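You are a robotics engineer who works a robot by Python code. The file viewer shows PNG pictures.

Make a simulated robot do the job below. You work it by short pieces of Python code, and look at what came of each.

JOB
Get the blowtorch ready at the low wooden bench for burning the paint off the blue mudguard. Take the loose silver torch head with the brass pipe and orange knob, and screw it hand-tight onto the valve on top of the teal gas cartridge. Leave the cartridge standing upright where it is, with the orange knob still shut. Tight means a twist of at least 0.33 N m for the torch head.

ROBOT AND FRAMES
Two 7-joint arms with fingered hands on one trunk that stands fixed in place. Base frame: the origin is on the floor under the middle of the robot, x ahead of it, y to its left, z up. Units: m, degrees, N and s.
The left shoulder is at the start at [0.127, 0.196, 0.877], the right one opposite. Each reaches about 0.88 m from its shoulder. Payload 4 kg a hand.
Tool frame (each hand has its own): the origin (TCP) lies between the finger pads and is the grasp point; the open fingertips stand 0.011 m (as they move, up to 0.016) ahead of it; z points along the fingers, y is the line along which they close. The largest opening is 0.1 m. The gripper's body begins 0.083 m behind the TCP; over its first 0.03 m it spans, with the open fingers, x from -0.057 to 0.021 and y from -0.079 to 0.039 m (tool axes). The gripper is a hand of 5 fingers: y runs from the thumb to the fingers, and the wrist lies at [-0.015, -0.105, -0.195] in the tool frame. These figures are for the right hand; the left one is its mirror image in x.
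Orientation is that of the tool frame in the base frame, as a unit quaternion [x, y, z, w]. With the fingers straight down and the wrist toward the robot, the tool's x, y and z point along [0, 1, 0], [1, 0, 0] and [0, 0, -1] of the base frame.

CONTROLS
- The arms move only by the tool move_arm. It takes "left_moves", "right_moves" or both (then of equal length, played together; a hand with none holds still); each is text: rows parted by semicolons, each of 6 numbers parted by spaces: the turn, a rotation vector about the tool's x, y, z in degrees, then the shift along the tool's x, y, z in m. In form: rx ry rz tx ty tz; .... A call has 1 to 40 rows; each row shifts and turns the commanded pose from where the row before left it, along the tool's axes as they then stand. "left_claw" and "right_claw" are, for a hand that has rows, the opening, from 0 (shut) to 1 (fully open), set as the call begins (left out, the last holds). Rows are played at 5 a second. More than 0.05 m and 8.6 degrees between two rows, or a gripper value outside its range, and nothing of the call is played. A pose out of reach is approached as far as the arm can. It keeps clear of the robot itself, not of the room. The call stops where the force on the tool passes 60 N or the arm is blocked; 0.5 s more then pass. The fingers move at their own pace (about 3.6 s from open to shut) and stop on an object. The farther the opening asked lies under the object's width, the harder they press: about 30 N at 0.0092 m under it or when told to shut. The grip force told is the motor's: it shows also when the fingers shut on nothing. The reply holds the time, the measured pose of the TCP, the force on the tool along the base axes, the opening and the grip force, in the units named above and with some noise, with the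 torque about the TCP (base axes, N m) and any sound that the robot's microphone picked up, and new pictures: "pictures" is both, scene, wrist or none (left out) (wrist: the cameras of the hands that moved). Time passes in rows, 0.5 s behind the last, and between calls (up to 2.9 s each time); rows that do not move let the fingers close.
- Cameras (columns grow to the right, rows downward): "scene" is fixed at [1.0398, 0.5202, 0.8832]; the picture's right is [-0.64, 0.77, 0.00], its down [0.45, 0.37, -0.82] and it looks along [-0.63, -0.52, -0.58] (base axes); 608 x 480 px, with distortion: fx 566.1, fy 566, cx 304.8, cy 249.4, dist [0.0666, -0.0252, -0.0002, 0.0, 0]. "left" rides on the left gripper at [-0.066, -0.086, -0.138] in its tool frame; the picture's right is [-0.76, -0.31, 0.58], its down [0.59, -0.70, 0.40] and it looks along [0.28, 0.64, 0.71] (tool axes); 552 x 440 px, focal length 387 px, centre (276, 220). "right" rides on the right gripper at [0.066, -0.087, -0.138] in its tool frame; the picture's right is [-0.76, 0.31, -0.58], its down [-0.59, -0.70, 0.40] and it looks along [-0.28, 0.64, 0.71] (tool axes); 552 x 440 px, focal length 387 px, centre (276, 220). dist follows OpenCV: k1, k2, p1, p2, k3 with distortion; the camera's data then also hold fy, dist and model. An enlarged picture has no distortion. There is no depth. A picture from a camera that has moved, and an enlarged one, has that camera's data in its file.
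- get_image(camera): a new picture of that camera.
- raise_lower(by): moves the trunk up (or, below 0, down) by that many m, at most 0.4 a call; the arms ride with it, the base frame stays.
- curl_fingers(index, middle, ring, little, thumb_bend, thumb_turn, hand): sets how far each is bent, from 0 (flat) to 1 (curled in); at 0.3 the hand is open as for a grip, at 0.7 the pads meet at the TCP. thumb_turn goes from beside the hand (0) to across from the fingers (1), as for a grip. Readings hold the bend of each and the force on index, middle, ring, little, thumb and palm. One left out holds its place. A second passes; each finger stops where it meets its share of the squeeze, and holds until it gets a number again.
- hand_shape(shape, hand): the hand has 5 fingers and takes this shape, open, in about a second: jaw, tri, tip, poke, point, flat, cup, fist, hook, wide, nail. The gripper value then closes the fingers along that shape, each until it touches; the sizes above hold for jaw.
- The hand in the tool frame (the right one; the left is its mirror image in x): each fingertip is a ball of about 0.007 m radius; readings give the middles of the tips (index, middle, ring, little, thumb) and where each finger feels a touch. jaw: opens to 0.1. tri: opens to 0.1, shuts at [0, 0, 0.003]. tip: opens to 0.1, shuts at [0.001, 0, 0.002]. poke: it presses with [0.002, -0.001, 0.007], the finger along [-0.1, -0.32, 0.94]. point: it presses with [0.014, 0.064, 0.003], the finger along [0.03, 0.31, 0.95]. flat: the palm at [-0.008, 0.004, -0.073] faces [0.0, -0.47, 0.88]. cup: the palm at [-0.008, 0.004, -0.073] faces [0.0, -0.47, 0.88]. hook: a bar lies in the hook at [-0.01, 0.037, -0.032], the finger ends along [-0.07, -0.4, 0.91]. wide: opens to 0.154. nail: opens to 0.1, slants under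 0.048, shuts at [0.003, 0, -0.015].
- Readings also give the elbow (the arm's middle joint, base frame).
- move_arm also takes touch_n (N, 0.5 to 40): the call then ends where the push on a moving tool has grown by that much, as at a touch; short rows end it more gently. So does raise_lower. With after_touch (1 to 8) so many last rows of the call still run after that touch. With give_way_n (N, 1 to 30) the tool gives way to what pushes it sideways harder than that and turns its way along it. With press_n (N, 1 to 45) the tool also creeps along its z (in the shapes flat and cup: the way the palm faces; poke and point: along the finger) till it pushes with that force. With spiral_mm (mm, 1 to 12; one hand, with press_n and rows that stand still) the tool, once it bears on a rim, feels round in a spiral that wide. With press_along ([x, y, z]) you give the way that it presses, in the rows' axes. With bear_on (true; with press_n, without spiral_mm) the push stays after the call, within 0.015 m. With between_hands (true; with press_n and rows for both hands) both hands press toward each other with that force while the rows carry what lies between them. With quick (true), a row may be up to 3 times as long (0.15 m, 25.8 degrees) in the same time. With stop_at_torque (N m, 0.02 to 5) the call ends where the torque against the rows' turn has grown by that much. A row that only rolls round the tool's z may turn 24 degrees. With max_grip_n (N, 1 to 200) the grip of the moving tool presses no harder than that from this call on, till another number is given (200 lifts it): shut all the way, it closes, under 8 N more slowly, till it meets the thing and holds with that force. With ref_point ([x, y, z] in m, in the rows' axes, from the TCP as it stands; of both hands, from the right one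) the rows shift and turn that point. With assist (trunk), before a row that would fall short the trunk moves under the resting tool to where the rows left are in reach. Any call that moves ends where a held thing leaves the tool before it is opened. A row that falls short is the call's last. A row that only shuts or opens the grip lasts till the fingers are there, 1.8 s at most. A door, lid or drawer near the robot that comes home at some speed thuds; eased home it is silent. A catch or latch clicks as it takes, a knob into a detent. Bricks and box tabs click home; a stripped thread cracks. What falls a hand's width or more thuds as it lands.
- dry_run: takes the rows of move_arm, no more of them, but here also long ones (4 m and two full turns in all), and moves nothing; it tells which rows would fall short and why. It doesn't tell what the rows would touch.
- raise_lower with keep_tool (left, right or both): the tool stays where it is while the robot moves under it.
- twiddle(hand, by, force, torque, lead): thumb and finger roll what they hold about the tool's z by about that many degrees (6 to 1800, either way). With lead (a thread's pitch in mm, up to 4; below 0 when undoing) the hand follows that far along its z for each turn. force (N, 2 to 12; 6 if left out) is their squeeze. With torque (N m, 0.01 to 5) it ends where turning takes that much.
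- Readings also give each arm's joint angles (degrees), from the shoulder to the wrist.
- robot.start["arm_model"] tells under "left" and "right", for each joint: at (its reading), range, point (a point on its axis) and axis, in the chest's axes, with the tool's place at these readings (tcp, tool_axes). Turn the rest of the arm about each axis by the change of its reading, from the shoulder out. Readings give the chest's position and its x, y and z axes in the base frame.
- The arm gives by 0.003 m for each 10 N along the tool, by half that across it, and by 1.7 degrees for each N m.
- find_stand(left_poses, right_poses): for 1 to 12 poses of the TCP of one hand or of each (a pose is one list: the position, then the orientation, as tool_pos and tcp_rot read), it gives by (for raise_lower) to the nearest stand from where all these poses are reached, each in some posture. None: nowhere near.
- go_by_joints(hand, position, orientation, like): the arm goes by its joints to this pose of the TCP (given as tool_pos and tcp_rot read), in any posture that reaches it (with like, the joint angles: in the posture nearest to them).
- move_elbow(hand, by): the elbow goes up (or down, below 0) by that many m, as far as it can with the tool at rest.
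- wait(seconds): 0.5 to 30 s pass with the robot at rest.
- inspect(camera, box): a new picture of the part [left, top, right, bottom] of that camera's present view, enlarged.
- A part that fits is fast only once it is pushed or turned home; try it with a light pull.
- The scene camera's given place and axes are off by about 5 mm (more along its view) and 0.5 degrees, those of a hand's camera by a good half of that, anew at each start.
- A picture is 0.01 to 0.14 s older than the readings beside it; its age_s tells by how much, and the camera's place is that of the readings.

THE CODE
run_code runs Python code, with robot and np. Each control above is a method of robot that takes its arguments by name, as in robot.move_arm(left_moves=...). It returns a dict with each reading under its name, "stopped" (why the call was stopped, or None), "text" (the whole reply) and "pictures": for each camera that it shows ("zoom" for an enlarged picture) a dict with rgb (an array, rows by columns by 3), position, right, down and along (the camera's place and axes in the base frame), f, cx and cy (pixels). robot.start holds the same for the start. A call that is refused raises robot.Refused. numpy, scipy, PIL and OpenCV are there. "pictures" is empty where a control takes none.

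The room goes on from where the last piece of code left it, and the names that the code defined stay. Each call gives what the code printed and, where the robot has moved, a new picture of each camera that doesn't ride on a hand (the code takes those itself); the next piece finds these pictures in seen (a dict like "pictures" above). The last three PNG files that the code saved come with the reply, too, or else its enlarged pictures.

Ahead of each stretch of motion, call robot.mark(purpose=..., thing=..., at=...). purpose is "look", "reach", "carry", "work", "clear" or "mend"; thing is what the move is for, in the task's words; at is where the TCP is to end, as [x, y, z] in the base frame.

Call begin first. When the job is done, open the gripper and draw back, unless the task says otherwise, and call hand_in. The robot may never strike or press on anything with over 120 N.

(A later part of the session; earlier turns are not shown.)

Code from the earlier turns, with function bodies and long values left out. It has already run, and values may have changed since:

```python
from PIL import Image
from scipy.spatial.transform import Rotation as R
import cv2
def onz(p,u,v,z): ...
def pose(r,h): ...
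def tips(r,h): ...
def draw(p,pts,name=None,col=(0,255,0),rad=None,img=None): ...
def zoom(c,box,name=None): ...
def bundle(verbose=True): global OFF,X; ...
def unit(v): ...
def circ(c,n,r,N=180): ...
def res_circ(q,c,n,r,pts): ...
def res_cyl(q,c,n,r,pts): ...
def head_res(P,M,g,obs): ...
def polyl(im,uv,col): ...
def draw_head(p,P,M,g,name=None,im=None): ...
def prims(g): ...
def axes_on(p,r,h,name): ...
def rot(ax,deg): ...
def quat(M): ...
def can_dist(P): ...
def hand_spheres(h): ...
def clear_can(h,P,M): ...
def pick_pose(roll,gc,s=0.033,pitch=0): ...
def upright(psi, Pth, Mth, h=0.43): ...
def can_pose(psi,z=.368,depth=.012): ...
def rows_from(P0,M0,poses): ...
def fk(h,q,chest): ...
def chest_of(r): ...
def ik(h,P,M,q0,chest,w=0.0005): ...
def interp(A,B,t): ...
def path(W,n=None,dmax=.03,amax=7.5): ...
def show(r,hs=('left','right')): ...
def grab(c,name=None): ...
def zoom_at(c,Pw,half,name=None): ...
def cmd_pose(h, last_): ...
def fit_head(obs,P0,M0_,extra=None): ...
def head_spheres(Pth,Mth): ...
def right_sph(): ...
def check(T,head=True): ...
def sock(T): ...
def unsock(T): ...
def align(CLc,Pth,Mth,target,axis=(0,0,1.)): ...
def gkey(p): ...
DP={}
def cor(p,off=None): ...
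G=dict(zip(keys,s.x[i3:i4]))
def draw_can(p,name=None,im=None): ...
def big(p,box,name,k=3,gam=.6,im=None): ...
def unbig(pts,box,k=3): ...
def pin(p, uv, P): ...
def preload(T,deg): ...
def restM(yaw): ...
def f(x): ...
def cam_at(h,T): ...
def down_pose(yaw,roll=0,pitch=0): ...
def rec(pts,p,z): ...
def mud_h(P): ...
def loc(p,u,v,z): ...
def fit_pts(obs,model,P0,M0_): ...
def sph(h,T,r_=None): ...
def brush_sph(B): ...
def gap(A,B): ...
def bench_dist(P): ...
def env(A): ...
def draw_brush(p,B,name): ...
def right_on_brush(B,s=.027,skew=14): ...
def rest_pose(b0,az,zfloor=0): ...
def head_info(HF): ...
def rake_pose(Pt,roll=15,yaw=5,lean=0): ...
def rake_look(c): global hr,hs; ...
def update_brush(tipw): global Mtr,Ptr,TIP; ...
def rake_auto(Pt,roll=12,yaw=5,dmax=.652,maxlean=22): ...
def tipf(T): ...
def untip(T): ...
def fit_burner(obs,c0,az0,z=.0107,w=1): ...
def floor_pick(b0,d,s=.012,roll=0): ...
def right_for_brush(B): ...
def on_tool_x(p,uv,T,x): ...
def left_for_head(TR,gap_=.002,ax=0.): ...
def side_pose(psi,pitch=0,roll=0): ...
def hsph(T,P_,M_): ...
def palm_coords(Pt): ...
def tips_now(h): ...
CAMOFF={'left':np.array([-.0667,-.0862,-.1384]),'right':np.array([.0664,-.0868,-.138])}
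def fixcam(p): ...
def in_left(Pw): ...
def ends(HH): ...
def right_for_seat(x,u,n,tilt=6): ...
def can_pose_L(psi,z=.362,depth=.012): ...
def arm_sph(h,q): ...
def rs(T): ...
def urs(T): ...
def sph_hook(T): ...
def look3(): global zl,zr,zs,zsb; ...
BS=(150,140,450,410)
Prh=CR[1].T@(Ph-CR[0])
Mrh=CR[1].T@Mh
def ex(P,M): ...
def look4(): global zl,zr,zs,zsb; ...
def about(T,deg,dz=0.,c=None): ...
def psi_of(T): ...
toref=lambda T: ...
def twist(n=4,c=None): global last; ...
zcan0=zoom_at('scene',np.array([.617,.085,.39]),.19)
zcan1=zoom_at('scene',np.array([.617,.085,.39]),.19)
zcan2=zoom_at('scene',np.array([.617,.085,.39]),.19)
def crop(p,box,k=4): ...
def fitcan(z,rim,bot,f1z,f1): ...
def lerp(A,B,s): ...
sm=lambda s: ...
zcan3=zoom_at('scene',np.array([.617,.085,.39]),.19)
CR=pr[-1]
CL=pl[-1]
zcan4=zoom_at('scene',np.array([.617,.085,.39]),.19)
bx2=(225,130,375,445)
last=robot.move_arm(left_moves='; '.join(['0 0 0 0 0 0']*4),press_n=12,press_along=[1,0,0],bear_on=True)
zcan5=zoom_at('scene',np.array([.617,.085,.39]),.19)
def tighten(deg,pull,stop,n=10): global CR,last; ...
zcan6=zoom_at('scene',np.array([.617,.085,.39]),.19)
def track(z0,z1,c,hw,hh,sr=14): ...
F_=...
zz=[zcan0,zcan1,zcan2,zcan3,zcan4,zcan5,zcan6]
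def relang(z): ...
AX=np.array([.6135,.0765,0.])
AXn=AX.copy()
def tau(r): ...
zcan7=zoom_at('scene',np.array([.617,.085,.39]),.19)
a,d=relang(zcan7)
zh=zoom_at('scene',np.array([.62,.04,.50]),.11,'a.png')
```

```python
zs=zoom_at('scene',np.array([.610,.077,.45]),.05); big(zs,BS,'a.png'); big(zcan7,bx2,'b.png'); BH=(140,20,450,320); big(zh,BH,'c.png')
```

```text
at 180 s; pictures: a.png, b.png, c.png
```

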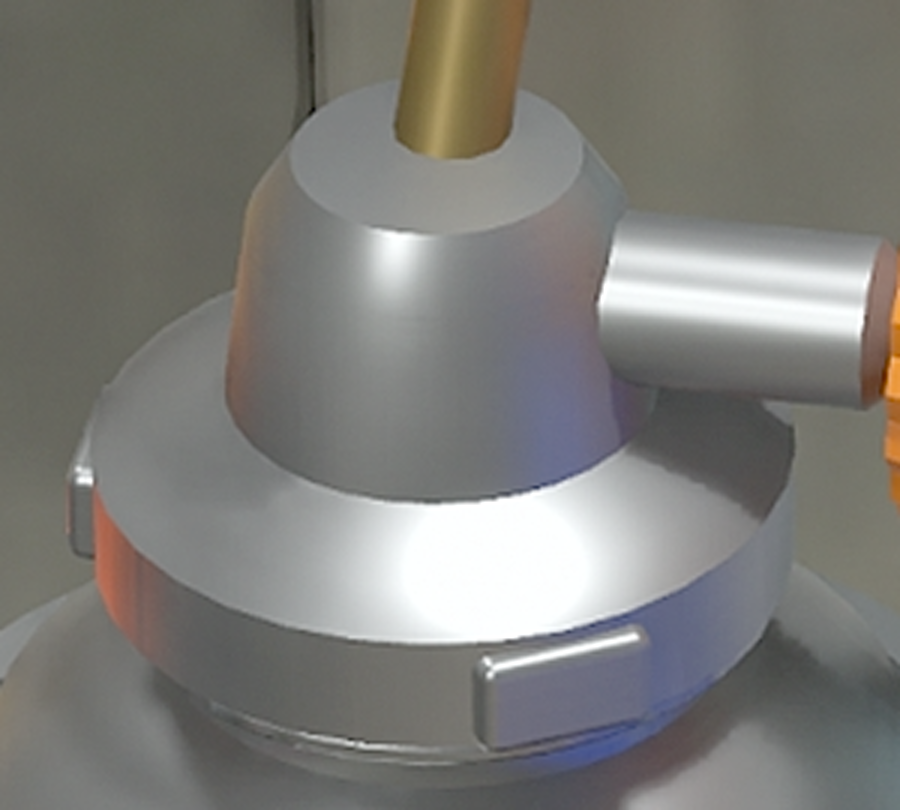

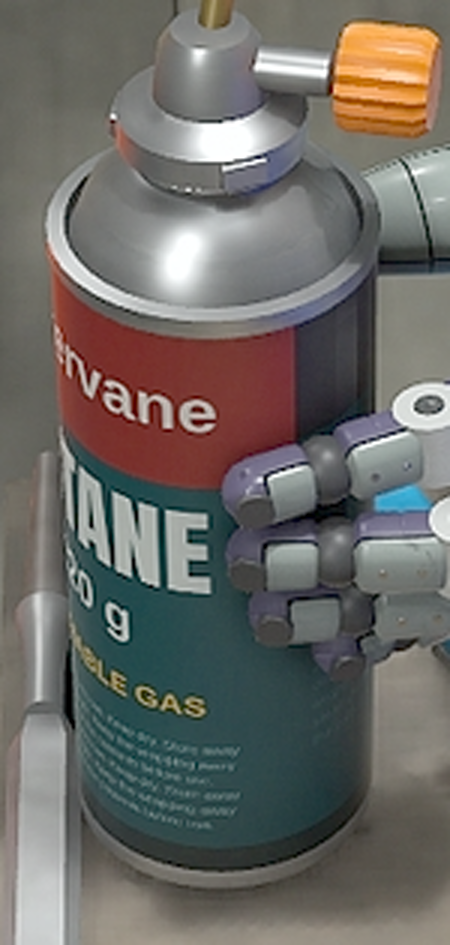

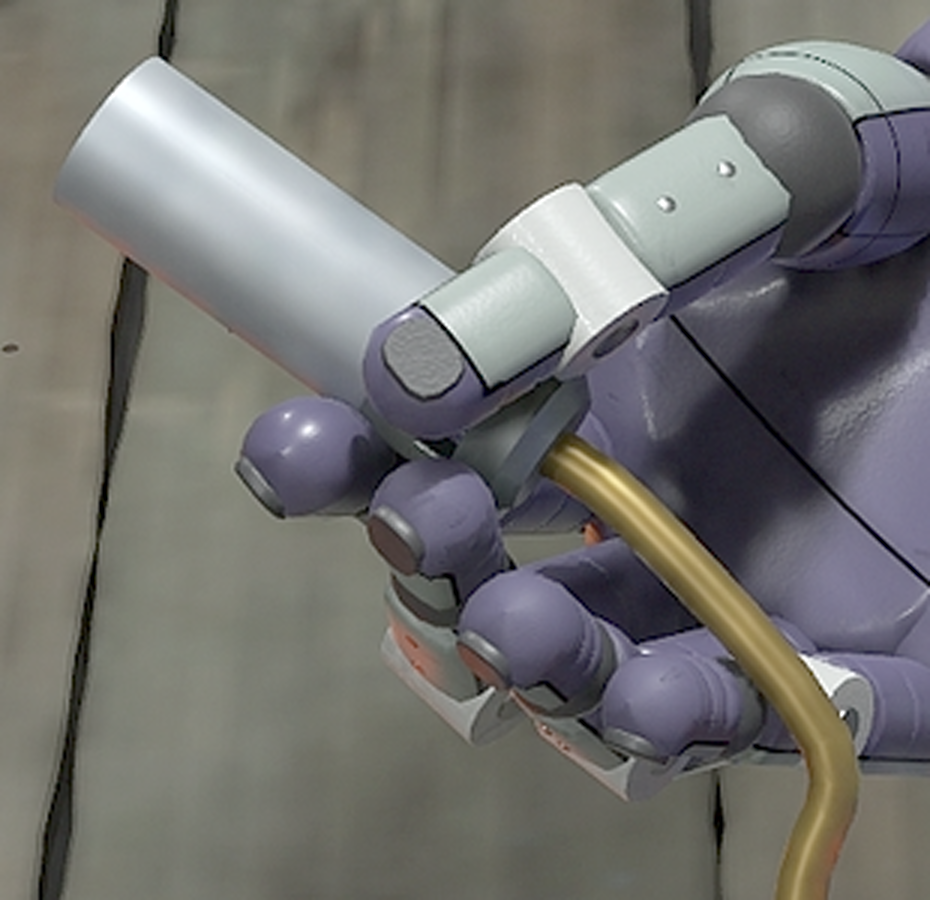

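```python
rim=unbig([(45,228),(382,215),(215,322),(125,305),(315,297),(66,268),(364,262),(78,160),(342,152)],bx2)
bot=unbig([(87,830),(125,869),(175,887),(227,891),(285,881),(337,853),(370,810)],bx2)
f1=unbig([(93,460),(140,555),(230,608),(330,636),(430,644),(580,622),(690,577),(770,510),(793,430),(140,350),(225,297)],BS)
xc=fitcan(zcan7,rim,bot,zs,f1)
ac=unit(np.array([xc[2],xc[3],1.])); bc=np.array([xc[0],xc[1],.25+.033*np.hypot(ac[0],ac[1])])
obs=[(zs,'f1',f1),(zh,'b1',unbig([(55,192),(75,140),(110,90),(155,57)],BH)),(zh,'bur',unbig([(200,86),(300,157),(440,258),(100,232),(200,305),(320,392)],BH))]
Ph0=bc+ac*.1817; M0h=R.from_rotvec(np.cross([0,0,1.],ac)).as_matrix()@rot([0,0,1],12)@align(CR,Prh,Mrh,Ph0)[1]@Mrh
Ph,Mh=fit_head(obs,Ph0,M0h,lambda P,M:np.r_[(P-Ph0)/.0005,(M[:,2]-ac)/.005]); print(Ph,Mh[:,2],ac)
pb=prims(G)['bur']; Bw=Ph+Mh@pb[1]; bw=Mh@pb[2]; Pa,Ma=pose(last,'right'); print('burner',Bw,bw,'in tool',Ma.T@(Bw-Pa),Ma.T@bw)
draw_head(zh,Ph,Mh,G,'a.png'); zr=fixcam(zoom('right',[150,200,330,344])); draw_head(zr,Ph,Mh,G,'b.png')
Q=R.from_rotvec(np.cross(ac,[0,0,1.])).as_matrix(); b0=np.array([bc[0],bc[1],.25]); AXu=np.r_[b0[:2],0]
Bu=b0+Q@(Bw-bc); bu=Q@bw; print('upright burner',Bu,bu,'end',Bu+bu*G['L'])
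def gpose(roll,s=.045,deep=.003):
    x=bu; z=unit(np.cross([0,0,1.],x)); M=rot(x,roll)@np.stack([x,np.cross(z,x),z],1)
    return Bu+bu*s-M@np.array([0,-.002,-deep]),M
for roll in (-25,0,15,30,45):
    T=gpose(roll); print(roll,T[0],T[1][:,2],T[1][:,1])
```

```text
[ 0.6191  0.0743 -0.0469  0.0047  0.0348] [-2.6894  0.2713] [ 1.2  0.8  1.5 -0.9 -0.8 -0.9 -0.3  4.   3.1 -0.8  1.3  0.5  0.1  0.3  0.1 -0.1 -0.9  0.7  0.7  0.8  0.7 -0.1 -0.4 -0.1 -0.3 -1.  -1.4  2.1]
cost 2.9 27 sd [0.0003 0.0003 0.0003] [0.3222 0.2733 0.5627]
[0.6106 0.0753 0.4329] [-0.0465  0.0018  0.9989] [-0.0469  0.0047  0.9989]
burner [0.6041 0.0332 0.521 ] [ 0.2558 -0.8337  0.4894] in tool [-0.0056 -0.0022 -0.0165] [0.9655 0.0402 0.2573]
upright burner [0.6167 0.0319 0.5196] [ 0.2783 -0.836   0.4729] end [ 0.6342 -0.0207  0.5494]
-25 [ 0.6315 -0.0065  0.5382] [ 0.923   0.0967 -0.3724] [-0.2656 -0.5401 -0.7986]
0 [ 0.6324 -0.0057  0.5391] [0.9488 0.3159 0.    ] [ 0.1494 -0.4487 -0.8811]
15 [ 0.6327 -0.0052  0.5399] [0.8778 0.4212 0.2281] [ 0.3899 -0.3516 -0.8511]
30 [ 0.6327 -0.0047  0.5407] [0.747  0.4979 0.4406] [ 0.6038 -0.2306 -0.7631]
45 [ 0.6325 -0.0043  0.5415] [0.5653 0.5406 0.623 ] [ 0.7765 -0.0939 -0.623 ]
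at 180 s; pictures: a.png, b.png
```

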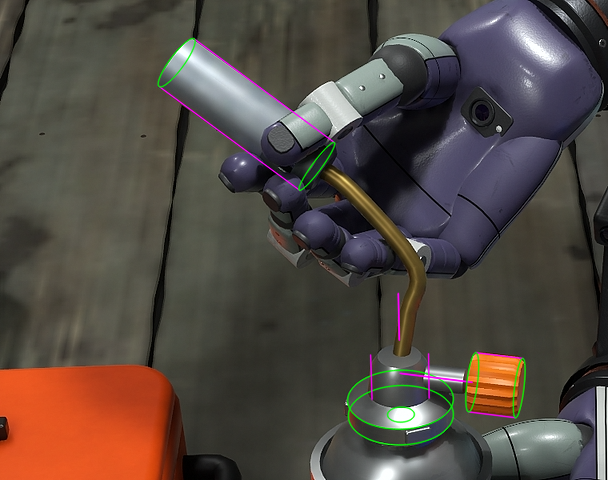

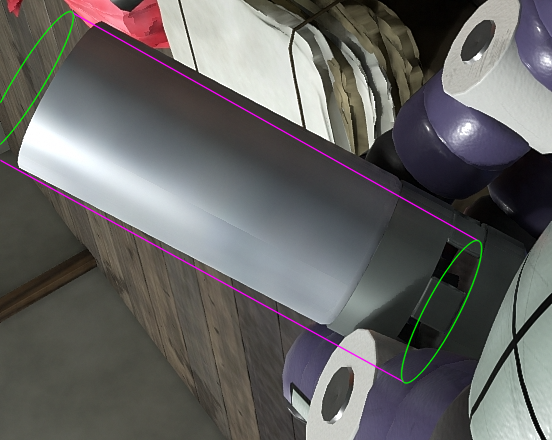

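```python
ch=chest_of(last); q0=np.array(last['right_joint angles'])
for roll in (-30,-20,-10,0):
    T=gpose(roll); q,e1,e2=ik('right',*T,q0,ch); T2=about(T,-12,c=AXu); q2,_,_=ik('right',*T2,q,ch)
    print(roll,q.round(0),q2.round(0),round(e1,4),round(gap(sph('right',T2),sph('left',CL)),3))
U=(b0+Q@(Pa-bc)+[.001,0,.0005],Q@CR[1]); print(U[0]-CR[0])
ps=[lerp(CR,U,sm((i+1)/6)) for i in range(6)]
robot.mark(purpose='mend',thing='gas cartridge: ease it back flat on the bench',at=U[0].tolist())
last=robot.move_arm(right_moves=rows_from(*CR,ps)); show(last); assert not last['stopped']; CR=U
zcan8=zoom_at('scene',np.array([.617,.085,.39]),.19); a,d=relang(zcan8); print(a,d)
Image.fromarray(np.hstack([crop(z,bx2,3) for z in (zcan8,zcan5)])).save('b.png'); zh=zoom_at('scene',np.array([.62,.04,.50]),.11); big(zh,(110,40,420,340),'a.png'); zr=zoom('right',[130,180,330,340],'c.png')
```

```text
-30 [ 48. -13. -35. 111. 145. 115.  -7.] [ 45. -22. -33. 107. 131. 115.  -4.] 0.0001 0.091
-20 [ 56.   4. -49. 117. 164. 113.  13.] [ 48.  -8. -44. 113. 144. 115.   9.] 0.0 0.084
-10 [ 55.  12. -53. 121. 164. 103.  18.] [ 55.   5. -56. 117. 155. 112.  24.] 0.0 0.077
0 [ 58.  21. -62. 123. 164.  93.  29.] [ 57.  14. -64. 120. 155. 105.  33.] 0.0 0.073
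[ 0.0161 -0.0006  0.0015]
t 182.0 stopped None {"right joints allow a turn about the tool's z of": [200.0, -50.0], 'trunk travel left (down, up)': [0.0, 0.747], 'chest position': [0.1415, -0.0005, 0.8028]}
{'tool_pos': [0.6215, 0.0783, 0.3611], 'tcp_rot': [0.138, 0.691, -0.133, 0.697], 'force': [1.5, -4.7, 10.9], 'still pressing with': 12, 'torque': [0.35, -0.02, 0.01], 'opening': 0.0509, 'grip_force': 29.8, 'shape': 'jaw', 'bend': [0.49, 0.49, 0.49, 0.49, 0.47, 0.99], 'finger forces': [17.2, 8.5, 4.5, 0.1, 34.0, 0.1], 'fingertips': [[-0.0065, 0.033, 0.004], [0.0101, 0.0331, 0.0036], [0.0271, 0.0343, 0.0007], [0.042, 0.0359, -0.0138], [-0.0014, -0.0416, 0.0042]], 'touch': [[-0.0074, 0.0288, -0.0009], [0.0095, 0.0293, 0.0042], [0.0265, 0.0292, 0.0003], None, [-0.0007, -0.0373, 0.0024]], 'joint angles': [23.1, 7.5, -34.9, 84.6, 80.9, 51.3, 18.3], 'elbow': [0.1523, 0.2217, 0.4546]}
{'tool_pos': [0.6338, 0.0279, 0.5251], 'tcp_rot': [0.539, -0.266, 0.647, -0.469], 'force': [1.8, 4.2, -1.0], 'torque': [0.0, -0.04, -0.03], 'opening': 0.006, 'grip_force': 17.9, 'shape': 'jaw', 'bend': [0.7, 0.73, 0.71, 0.71, 0.67, 1.0], 'finger forces': [12.0, 0.1, 0.1, 1.8, 14.6, 0.0], 'fingertips': [[0.0073, 0.0079, 0.0016], [-0.0097, 0.0024, 0.0003], [-0.0276, 0.0051, 0.0014], [-0.0418, 0.006, -0.0108], [-0.0003, -0.0097, 0.0022]], 'touch': [[0.0081, 0.0071, -0.0127], None, None, [-0.0443, 0.0042, -0.0299], [0.0014, -0.0113, -0.0107]], 'joint angles': [60.8, 14.6, -75.1, 109.7, 142.9, 92.0, 50.0], 'elbow': [0.3508, -0.2543, 0.5109]}
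[ 4.3  4.   4.2  4.  -0.2] {'body': array([-1.75, -1.5 ]), 'knob': array([-2.75,  1.  ]), 'rim': array([-1.5 , -1.75]), 'ane': array([-5.25, -2.25]), 'gas': array([-5.  , -2.25]), 'lug': array([-4., -1.])}
at 182 s; pictures: scene, b.png, a.png, c.png
```

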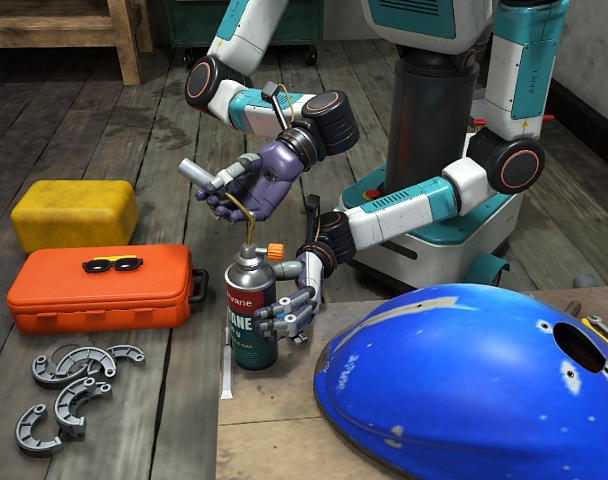

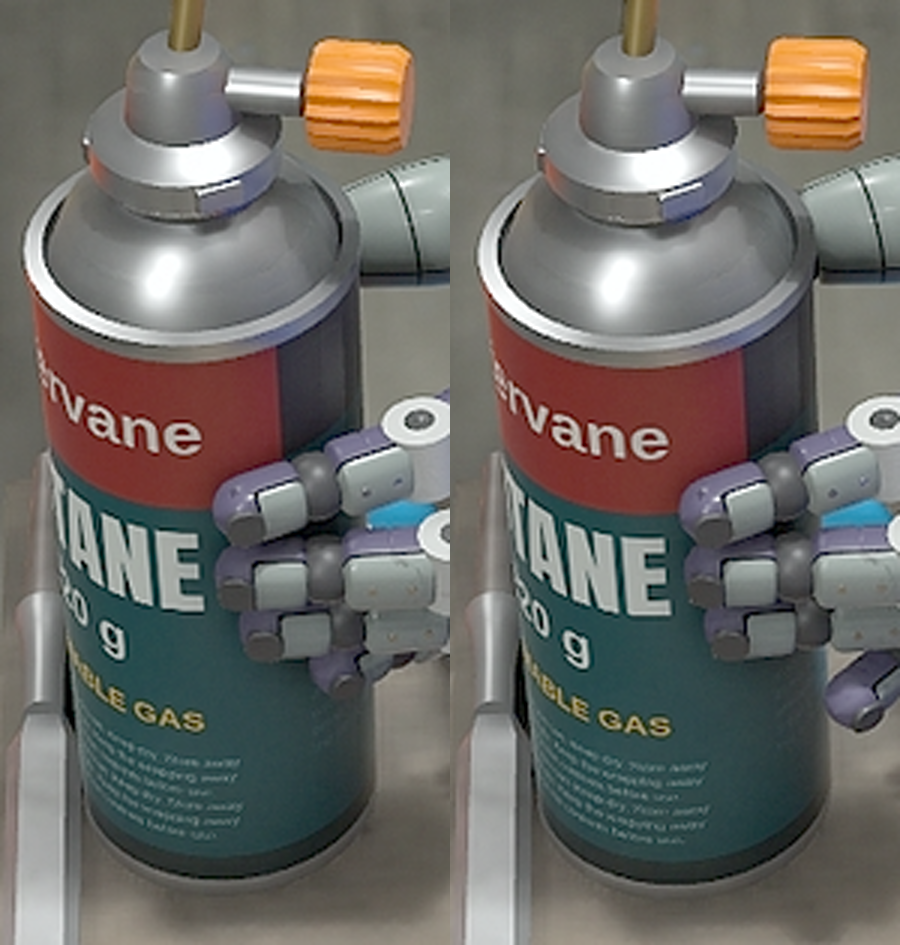

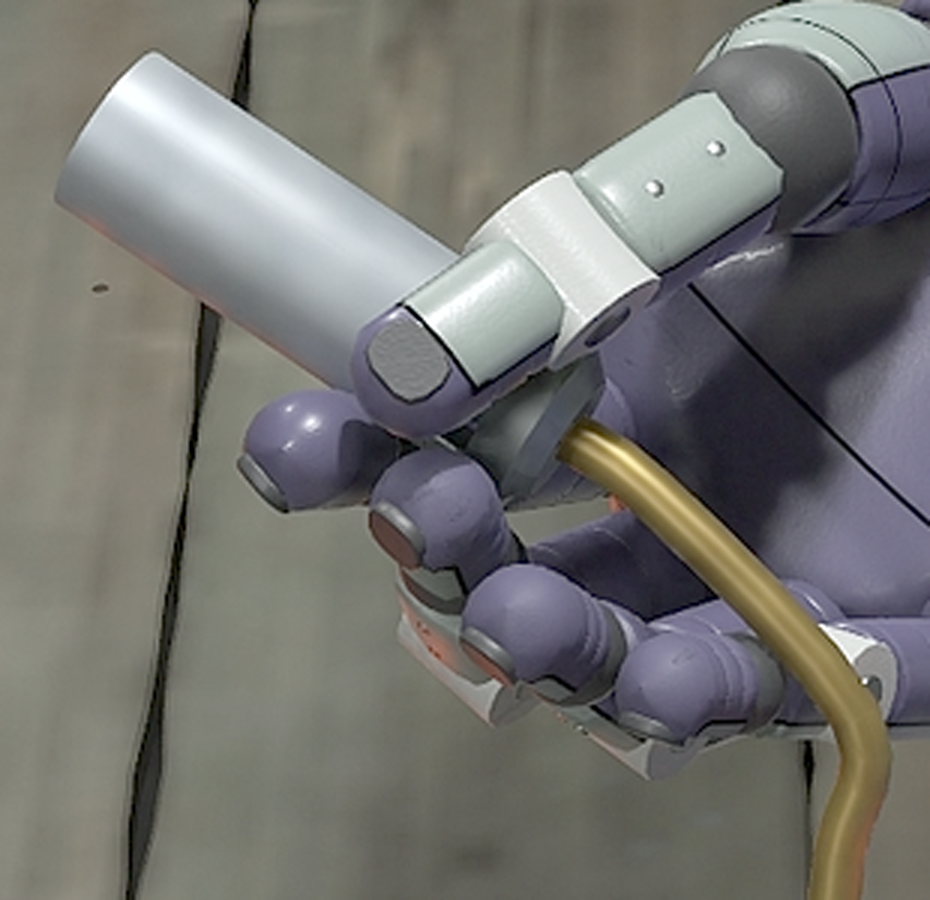

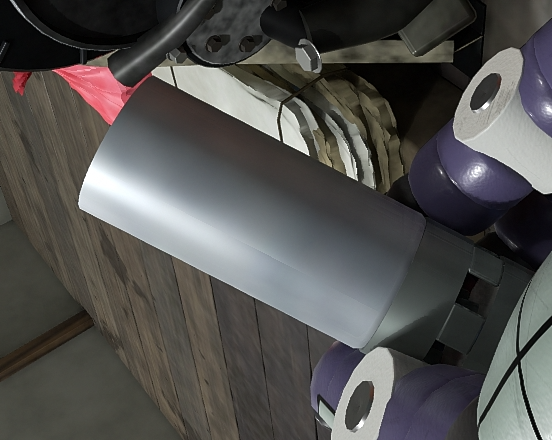

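```python
BH2=(110,40,420,340)
Pa,Ma=pose(last,'right'); DP[gkey(zr)]=Pa+Ma@CAMOFF['right']-zr['position']
obs=[(zh,'b1',unbig([(55,198),(75,142),(108,92),(152,52)],BH2)),(zh,'bur',unbig([(200,82),(300,148),(440,243),(100,232),(200,300),(320,380)],BH2)),
 (zr,'b1',[(78,205),(92,160),(122,107),(152,74)]),(zr,'bur',[(200,98),(300,151),(400,204),(120,228),(220,279),(320,328)])]
Ph0=np.array([.618,.075,.4317])
Ph,Mh=fit_head(obs,Ph0,Q@Mh,lambda P,M:np.r_[(P-Ph0)/.001,(M[:,2]-[0,0,1])/.008]); print(Ph,Mh[:,2],(head_res(Ph,Mh,G,obs)*1000).round(1))
Bu=Ph+Mh@pb[1]; bu=Mh@pb[2]; print('burner',Bu,bu,'in tool',Ma.T@(Bu-Pa),Ma.T@bu)
draw_head(zh,Ph,Mh,G,'a.png'); draw_head(zr,Ph,Mh,G,'b.png')
AXu=np.r_[Ph[:2],0]
for roll in (-10,0,10):
    T=gpose(roll,s=.046,deep=.003); ps=path([CR,T])+[about(T,-a,c=AXu) for a in (4,8,12,16)]
    print(roll,T[0],len(ps),robot.dry_run(right_moves=rows_from(*CR,ps))['text'][:300])
```

```text
cost 18.1 26 sd [0.0009 0.0006 0.0004] [0.2951 0.4847 0.7837]
[0.6175 0.0747 0.4312] [-0.0035  0.0009  1.    ] [-0.  -0.1  0.   0.  -0.1  0.2  0.2  0.2  0.2  0.   1.7 -1.3 -1.4  1.2  0.1  0.2  0.3  0.6  0.3 -0.2]
burner [0.6159 0.0325 0.5195] [ 0.2986 -0.8265  0.4772] in tool [-0.007  -0.0029 -0.0178] [0.9588 0.0359 0.2818]
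-10 [ 0.6325 -0.0058  0.5392] 10 every row is in reach
right fingertips at the last pose, as now bent (base frame): [[0.611, -0.017, 0.535], [0.609, 0.0, 0.532], [0.609, 0.015, 0.521], [0.595, 0.027, 0.516], [0.614, -0.003, 0.547]]
0 [ 0.6328 -0.0054  0.5396] 9 every row is in reach
right fingertips at the last pose, as now bent (base frame): [[0.613, -0.017, 0.536], [0.61, 0.001, 0.533], [0.61, 0.015, 0.522], [0.596, 0.026, 0.514], [0.612, -0.002, 0.548]]
10 [ 0.633  -0.0051  0.5401] 9 every row is in reach
right fingertips at the last pose, as now bent (base frame): [[0.615, -0.017, 0.537], [0.61, 0.001, 0.534], [0.611, 0.015, 0.523], [0.598, 0.025, 0.513], [0.611, -0.002, 0.549]]
at 182 s; pictures: scene, a.png, b.png
```

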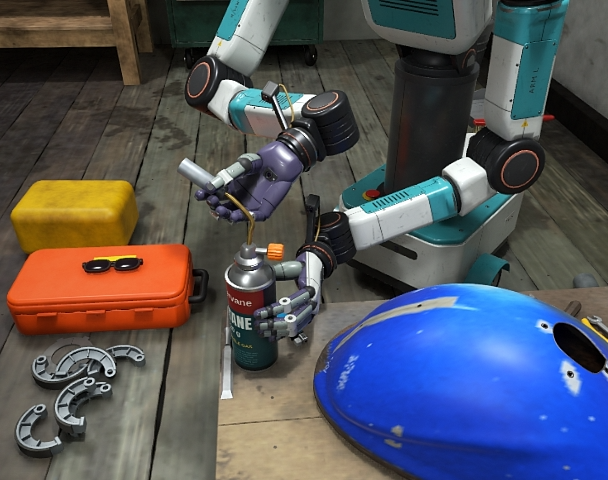

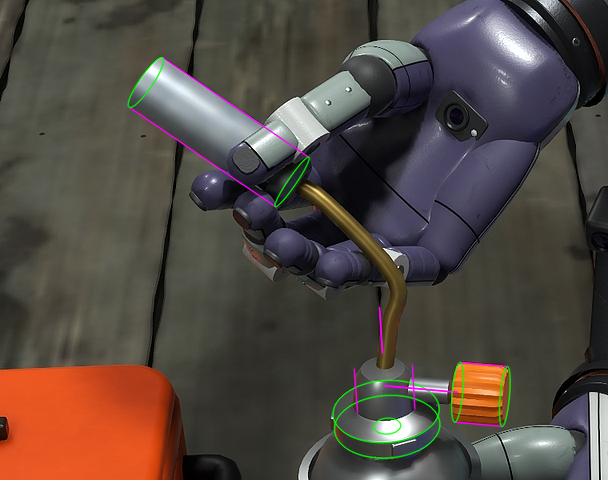

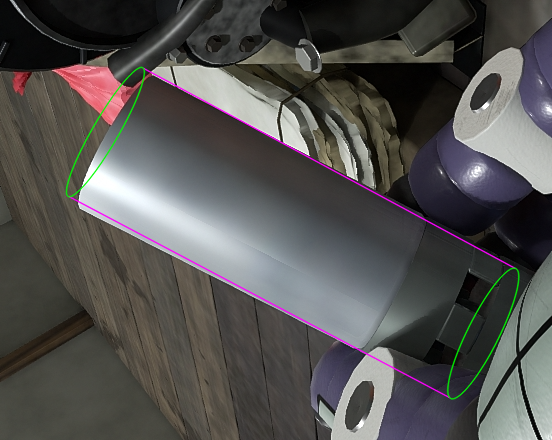

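```python
HS=head_spheres(Ph,Mh)
GT=gpose(0,s=.046,deep=.003)
def fing(op):
    o=op/2+.007; F=[]
    for x,dz,dy in[(.006,0,0),(-.011,.003,0),(-.028,0,.001),(-.043,-.016,0)]:
        for k in range(4): F.append([x,o+dy+.004*k,dz+.002-.012*k])
    for k in range(4): F.append([0,-o-.001-.004*k,.003-.012*k])
    return np.array(F)
n=13; ps=[]
for i in range(n):
    a=sm((i-2)/8); b=sm((i-4)/8); P_=lerp(CR,GT,a)[0]; ps.append((P_,lerp(CR,GT,b)[1]))
for i,T in enumerate(ps):
    op=min(.048,.008+.028*.2*(i+1)); F=fing(op)@T[1].T+T[0]
    print(i,round(op,3),round(gap((F,np.full(len(F),.008)),HS),4),(T[1].T@(Bu+bu*.03-T[0])).round(4))
print(rows_from(*CR,ps))
draw(cor(zh),HS[0],'a.png')
```

```text
0 0.014 -0.0022 [ 0.0223 -0.0012 -0.0099]
1 0.019 -0.0011 [ 0.0223 -0.0012 -0.0099]
2 0.025 0.0003 [ 0.0223 -0.0012 -0.0099]
3 0.03 0.0031 [ 0.0207 -0.0012 -0.0097]
4 0.036 0.0081 [ 0.0166 -0.0015 -0.0094]
5 0.042 0.0095 [ 0.0105 -0.0017 -0.0091]
6 0.047 0.0101 [ 0.0035 -0.0019 -0.0087]
7 0.048 0.01 [-0.0036 -0.0021 -0.0077]
8 0.048 0.0108 [-0.0098 -0.0021 -0.0063]
9 0.048 0.0104 [-0.0141 -0.0022 -0.0048]
10 0.048 0.0098 [-0.0158 -0.0021 -0.0037]
11 0.048 0.0099 [-0.016  -0.002  -0.0032]
12 0.048 0.0099 [-0.016 -0.002 -0.003]
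0.000 0.000 0.000 0.00000 0.00000 0.00000; 0.000 0.000 0.000 0.00000 0.00000 0.00000; 0.000 0.000 0.000 0.00000 0.00000 0.00000; 0.000 0.000 0.000 0.00158 0.00008 -0.00012; 0.000 0.000 0.000 0.00417 0.00022 -0.00032; -0.409 -0.710 0.042 0.00589 0.00031 -0.00046; -1.077 -1.871 0.112 0.00675 0.00036 -0.00060; -1.523 -2.645 0.158 0.00673 0.00036 -0.00082; -1.746 -3.032 0.181 0.00583 0.00032 -0.00098; -1.746 -3.032 0.181 0.00408 0.00024 -0.00090; -1.523 -2.645 0.158 0.00153 0.00010 -0.00042; -1.077 -1.871 0.112 0.00000 0.00000 0.00000; -0.409 -0.710 0.042 0.00000 0.00000 0.00000
at 182 s; pictures: a.png
```

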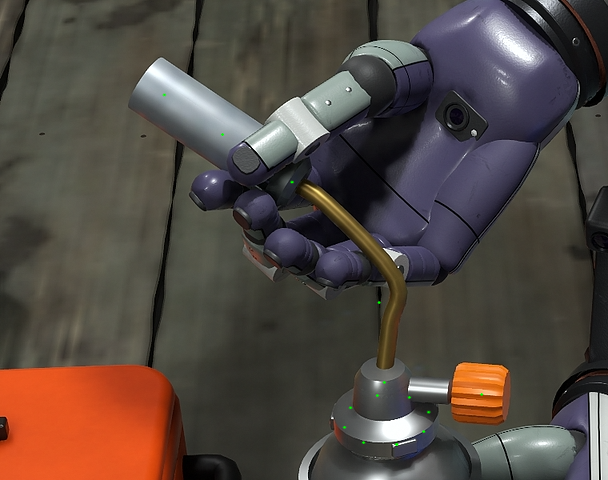

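```python
robot.mark(purpose='reach',thing='torch head: the outer half of the burner, for a longer lever',at=GT[0].tolist())
last=robot.move_arm(right_moves=rows_from(*CR,ps),right_claw=.45); show(last); assert not last['stopped']; CR=ps[-1]
zcan9=zoom_at('scene',np.array([.617,.085,.39]),.19); a,d=relang(zcan9); print(a,d)
zh=zoom_at('scene',np.array([.62,.03,.51]),.11); zr=zoom('right',[160,200,360,360]); Pa,Ma=pose(last,'right'); DP[gkey(zr)]=Pa+Ma@CAMOFF['right']-zr['position']
draw_head(zh,Ph,Mh,G,'a.png'); draw_head(zr,Ph,Mh,G,'b.png'); print(Pa-CR[0])
```

```text
t 186.9 stopped None {"right joints allow a turn about the tool's z of": [10.0, -280.0], 'trunk travel left (down, up)': [0.001, 0.747], 'chest position': [0.1411, -0.0005, 0.8032]}
{'tool_pos': [0.6203, 0.0803, 0.3605], 'tcp_rot': [0.137, 0.69, -0.132, 0.698], 'force': [0.3, -2.2, 14.4], 'still pressing with': 12, 'torque': [0.24, -0.04, 0.04], 'opening': 0.0527, 'grip_force': 30.2, 'shape': 'jaw', 'bend': [0.48, 0.48, 0.49, 0.48, 0.48, 0.99], 'finger forces': [17.5, 10.0, 5.6, 0.0, 35.1, 0.0], 'fingertips': [[-0.0059, 0.0343, 0.0041], [0.0102, 0.0341, 0.0042], [0.0271, 0.0343, 0.0007], [0.0417, 0.0373, -0.0128], [-0.0019, -0.0408, 0.0043]], 'touch': [[-0.0071, 0.0311, -0.0029], [0.01, 0.0304, 0.0037], [0.0269, 0.0296, 0.0001], None, [-0.0025, -0.036, 0.0018]], 'joint angles': [23.1, 7.5, -34.9, 84.3, 80.7, 51.5, 18.8], 'elbow': [0.1545, 0.2259, 0.454]}
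{'tool_pos': [0.6317, -0.0063, 0.5363], 'tcp_rot': [0.662, -0.254, 0.533, -0.462], 'force': [0.1, -0.3, 0.0], 'torque': [0.0, 0.01, 0.01], 'opening': 0.0449, 'grip_force': 0.1, 'shape': 'jaw', 'bend': [0.52, 0.52, 0.52, 0.52, 0.53, 1.0], 'finger forces': [0.0, 0.0, 0.1, 0.0, 0.1, 0.1], 'fingertips': [[0.0062, 0.03, 0.0039], [-0.0112, 0.0299, 0.0036], [-0.0285, 0.0294, 0.0004], [-0.0416, 0.0314, -0.0122], [0.0004, -0.0301, 0.002]], 'joint angles': [55.7, 20.5, -58.9, 123.5, 164.1, 90.6, 25.5], 'elbow': [0.3272, -0.2925, 0.5075]}
[4.2 4.8 5.1 3.7 0.4] {'body': array([2., 0.]), 'knob': array([0.75, 3.  ]), 'rim': array([1.5, 0. ]), 'ane': array([-2.25, -1.  ]), 'gas': array([-2.75, -1.25]), 'lug': array([-0.75,  0.75])}
[-0.0011 -0.0009 -0.0033]
at 187 s; pictures: scene, a.png, b.png
```

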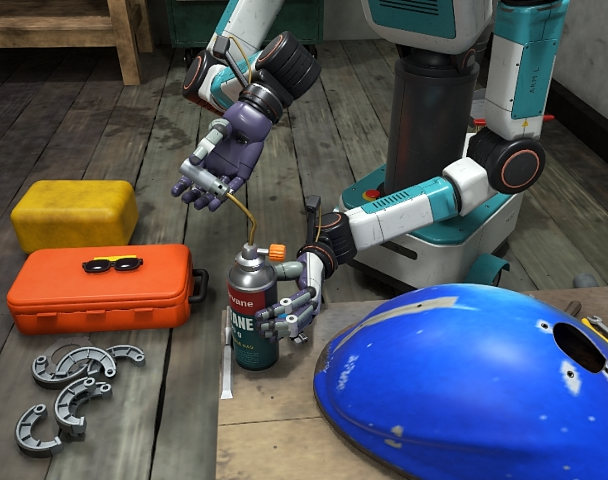

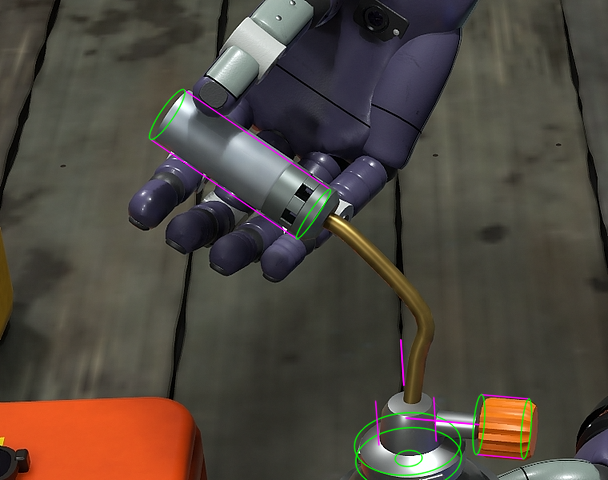

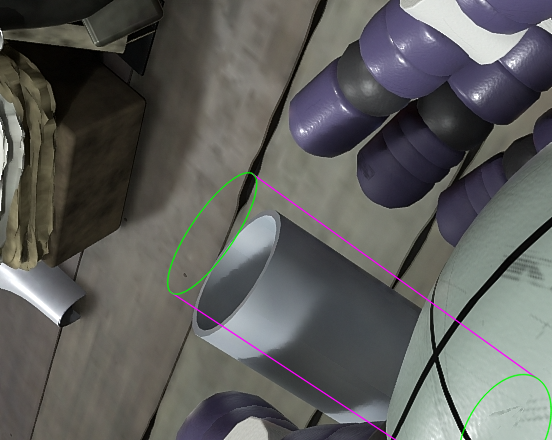

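```python
obs=[(zh,'b1',[(155,137),(163,118),(175,101),(189,91)]),(zh,'bur',[(240,128),(280,155),(320,181),(180,156),(220,183),(260,211)]),
 (zr,'b1',[(274,210),(281,225),(272,268),(250,305),(222,331),(200,338),(192,322),(203,283),(225,247),(252,219)]),(zr,'bur',[(300,228),(350,262),(410,302),(215,347),(280,388),(320,413)])]
Ph0=np.array([.617,.0778,.4317])
Ph,Mh=fit_head(obs,Ph0,Mh,lambda P,M:np.r_[(P-Ph0)/.001,(M[:,2]-[0,0.012,1])/.008]); print(Ph,Mh[:,2],(head_res(Ph,Mh,G,obs)*1000).round(1))
Bu=Ph+Mh@pb[1]; bu=Mh@pb[2]; print('burner',Bu,bu,'in tool',Ma.T@(Bu+bu*.046-Pa),Ma.T@bu,np.degrees(R.from_matrix(CR[1].T@Ma).as_rotvec()))
draw_head(zh,Ph,Mh,G,'a.png'); draw_head(zr,Ph,Mh,G,'b.png')
```

```text
cost 65.1 32 sd [0.001  0.0011 0.0007] [0.5265 0.4523 0.8099]
[0.618  0.0797 0.4288] [0.0018 0.021  0.9998] [ 3.8  4.   4.1  3.1 -1.3 -0.8  0.1  0.6  0.  -0.2  0.3 -0.1  0.4  0.6  0.5  0.5 -0.1 -0.3 -0.3 -0.1  0.2  0.4  0.7  0.3  0.2  0.1]
burner [0.6156 0.0393 0.5179] [ 0.2758 -0.8255  0.4924] in tool [-0.0054 -0.0077 -0.0006] [ 0.9994 -0.0246 -0.0246] [-0.234  -0.197   0.4101]
at 187 s; pictures: a.png, b.png
```

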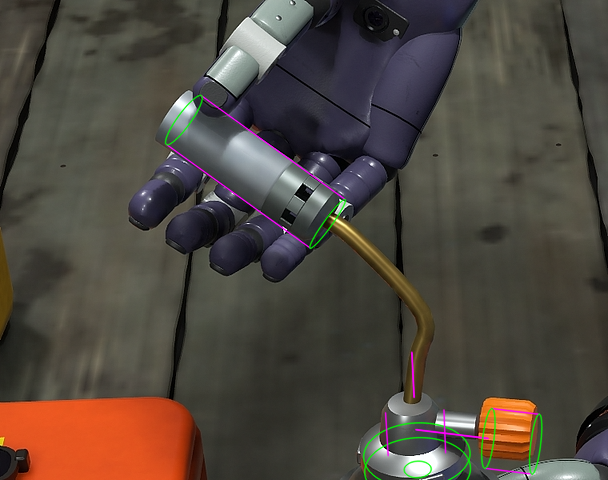

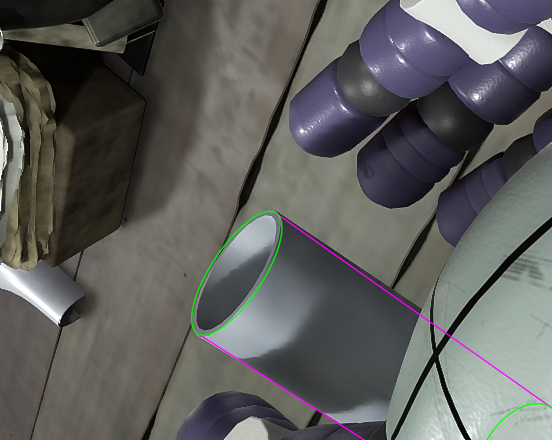

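```python
z2=zoom_at('scene',np.array([.63,.0,.53]),.07); T_=tips(last,'right'); im=draw(cor(z2),T_,rad=.008); big(z2,(0,0,608,480),'a.png',k=2,im=im)
ppos=[]
for i in range(6):
    zr2=zoom('right',[160,200,360,360]); ppos.append(zr2['position'])
print(np.mean(ppos,0),np.std(ppos,0),Pa+Ma@CAMOFF['right'],CR[0]+CR[1]@CAMOFF['right']); DP[gkey(zr2)]=Pa+Ma@CAMOFF['right']-zr2['position']
im=draw(cor(zr2),T_,rad=.008); draw_head(zr2,Ph,Mh,G,'b.png',im=im)
```

```text
[ 0.5103 -0.0697  0.6449] [0. 0. 0.] [ 0.5085 -0.0698  0.6449] [ 0.5087 -0.0682  0.6476]
at 187 s; pictures: a.png, b.png
```

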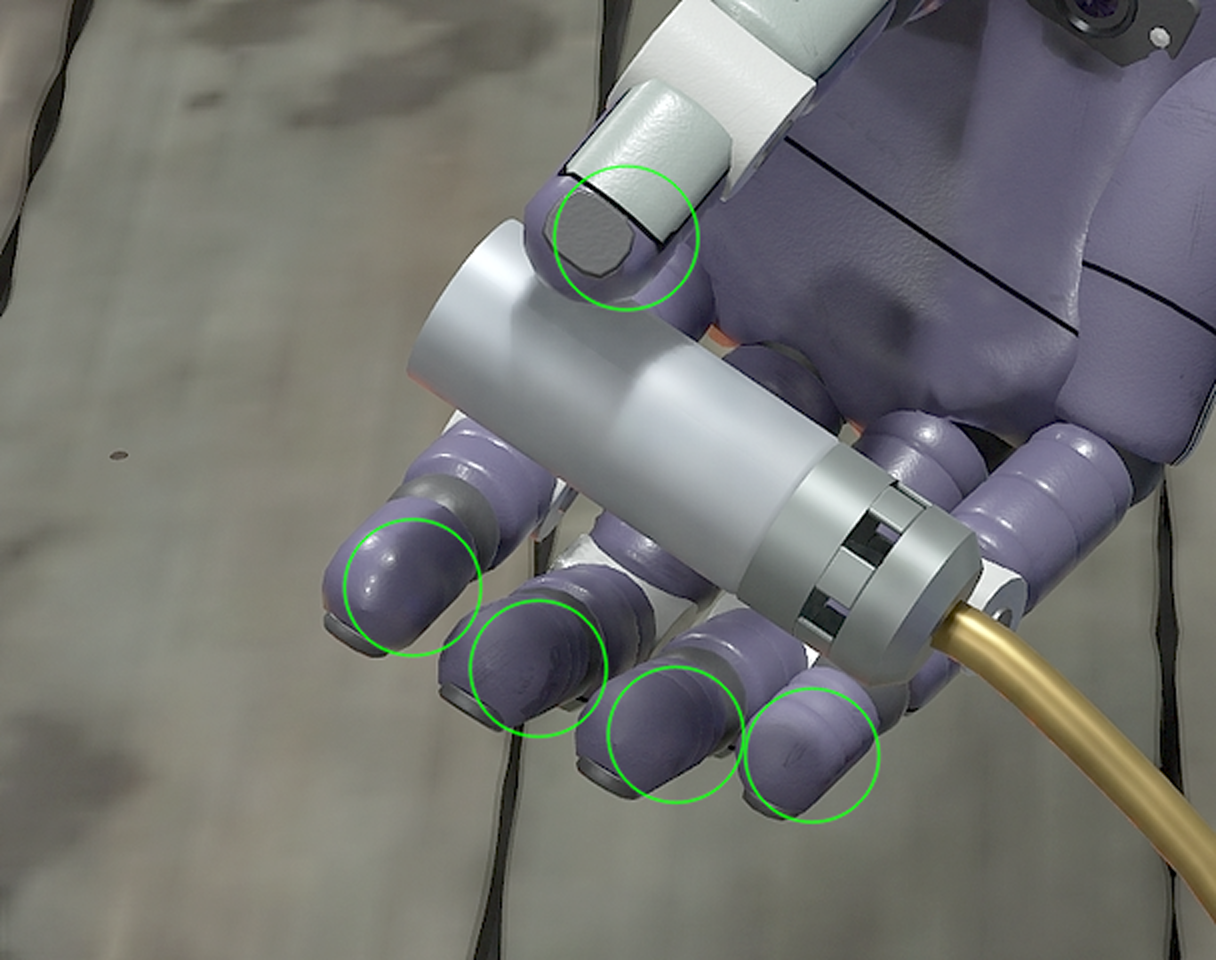

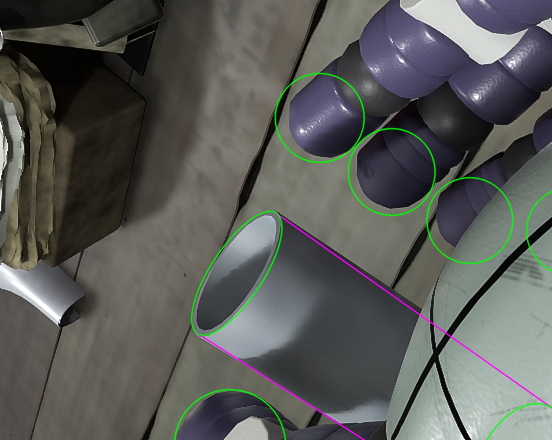

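```python
DP[gkey(z2)]=z2['right']*.0031
u2=lambda pts:unbig(pts,(0,0,608,480),2)
obs=[(z2,'b1',u2([(408,368),(425,320),(462,260),(512,219)])),(z2,'bur',u2([(700,342),(760,383),(835,437),(450,403),(550,468),(650,535),(730,588)]))]+obs[2:]
Ph0=np.array([.617,.0778,.4317])+z2['right']*.0031
Ph2,Mh2=fit_head(obs,Ph0,Mh,lambda P,M:np.r_[(P-Ph0)/.002,(M[:,2]-[0,0.012,1])/.008]); print(Ph2,Mh2[:,2],(head_res(Ph2,Mh2,G,obs)*1000).round(1))
B2=Ph2+Mh2@pb[1]; b2=Mh2@pb[2]; e_=Ma.T@(B2+b2*.046-Pa); print('in tool',e_,Ma.T@b2)
print(gkey(z2),gkey(zh)); DP.pop(gkey(z2))
```

```text
cost 16.5 33 sd [0.0011 0.0008 0.0005] [0.3722 0.4394 0.8325]
[0.6154 0.0797 0.4305] [-0.0009  0.0142  0.9999] [ 1.   0.9  1.1  0.4 -0.1  0.1 -0.1  0.8  0.3  0.  -0.3  0.1 -0.1  0.4  0.6  0.4  0.4 -0.1 -0.2 -0.2 -0.1  0.1  0.3  0.5  0.1  0.1  0. ]
in tool [-0.0048 -0.0087 -0.0024] [ 0.9997 -0.0188 -0.0132]
('scene', np.float64(1.0398), np.float64(0.5202), np.float64(0.8832)) ('scene', np.float64(1.0398), np.float64(0.5202), np.float64(0.8832))
at 187 s; pictures: none, as the robot has not moved
```

```python
T=(CR[0]+CR[1]@np.array([-.003,-.0055,0]),CR[1])
ps=[lerp(CR,T,sm((i+1)/3)) for i in range(9)]
last=robot.move_arm(right_moves=rows_from(*CR,ps),right_claw=0.,max_grip_n=28); show(last); assert not last['stopped']; CR=T
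AXn=np.array([.617,.0778,0]); print(tau(last))
zcan10=zoom_at('scene',np.array([.617,.085,.39]),.19); a,d=relang(zcan10); print(a,d)
zh=zoom_at('scene',np.array([.62,.03,.51]),.11,'a.png'); zr=zoom('right',[160,200,360,360],'b.png')
```

```text
t 189.2 stopped None {"right joints allow a turn about the tool's z of": [10.0, -280.0], 'trunk travel left (down, up)': [0.001, 0.747], 'chest position': [0.1417, -0.0003, 0.803]}
{'tool_pos': [0.6198, 0.0807, 0.3605], 'tcp_rot': [0.136, 0.692, -0.134, 0.696], 'force': [-0.1, 0.0, 11.6], 'mean force': [-0.78, -2.25, 11.72], 'still pressing with': 12, 'torque': [0.16, 0.02, -0.1], 'opening': 0.0515, 'grip_force': 29.8, 'shape': 'jaw', 'bend': [0.48, 0.48, 0.48, 0.5, 0.48, 0.99], 'finger forces': [19.5, 10.2, 4.4, 0.4, 34.5, 0.1], 'fingertips': [[-0.0078, 0.0346, 0.004], [0.0102, 0.0341, 0.0042], [0.0263, 0.0345, 0.0007], [0.0404, 0.0348, -0.0131], [-0.0019, -0.0408, 0.0043]], 'touch': [[-0.0073, 0.0311, -0.0032], [0.0109, 0.0303, 0.0035], [0.026, 0.0302, 0.0002], [0.041, 0.029, -0.0132], [-0.0011, -0.0362, 0.0021]], 'joint angles': [22.9, 7.6, -34.6, 84.9, 81.2, 51.1, 18.4], 'elbow': [0.1524, 0.2217, 0.4488]}
{'tool_pos': [0.6315, -0.0022, 0.5417], 'tcp_rot': [0.663, -0.251, 0.535, -0.459], 'force': [0.0, -2.8, 0.7], 'mean force': [0.05, -0.37, 0.15], 'torque': [-0.29, -0.13, 0.1], 'opening': 0.013, 'grip_force': 27.4, 'shape': 'jaw', 'bend': [0.67, 0.67, 0.66, 0.69, 0.61, 1.0], 'finger forces': [11.9, 7.6, 3.8, 3.6, 25.1, 0.1], 'fingertips': [[0.0024, 0.0103, 0.0038], [-0.0112, 0.0126, 0.0023], [-0.027, 0.0131, 0.0015], [-0.0426, 0.0101, -0.0111], [0.0001, -0.0172, 0.002]], 'touch': [[0.0036, 0.0079, 0.0005], [-0.0108, 0.0078, 0.0005], [-0.0267, 0.0082, 0.0], [-0.0444, 0.0056, -0.0099], [-0.0002, -0.0128, 0.0011]], 'joint angles':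 [52.5, 17.2, -55.4, 123.6, 161.7, 90.5, 20.5], 'elbow': [0.3112, -0.2733, 0.495]}
[0.059, -0.1]
[4.8 4.8 0.9 4.4 0. ] {'body': array([3., 0.]), 'knob': array([2.25, 3.  ]), 'rim': array([ 3.  , -0.25]), 'ane': array([-1.25, -1.  ]), 'gas': array([-2.  , -1.25]), 'lug': array([2.5, 0. ])}
at 189 s; pictures: scene, a.png, b.png
```

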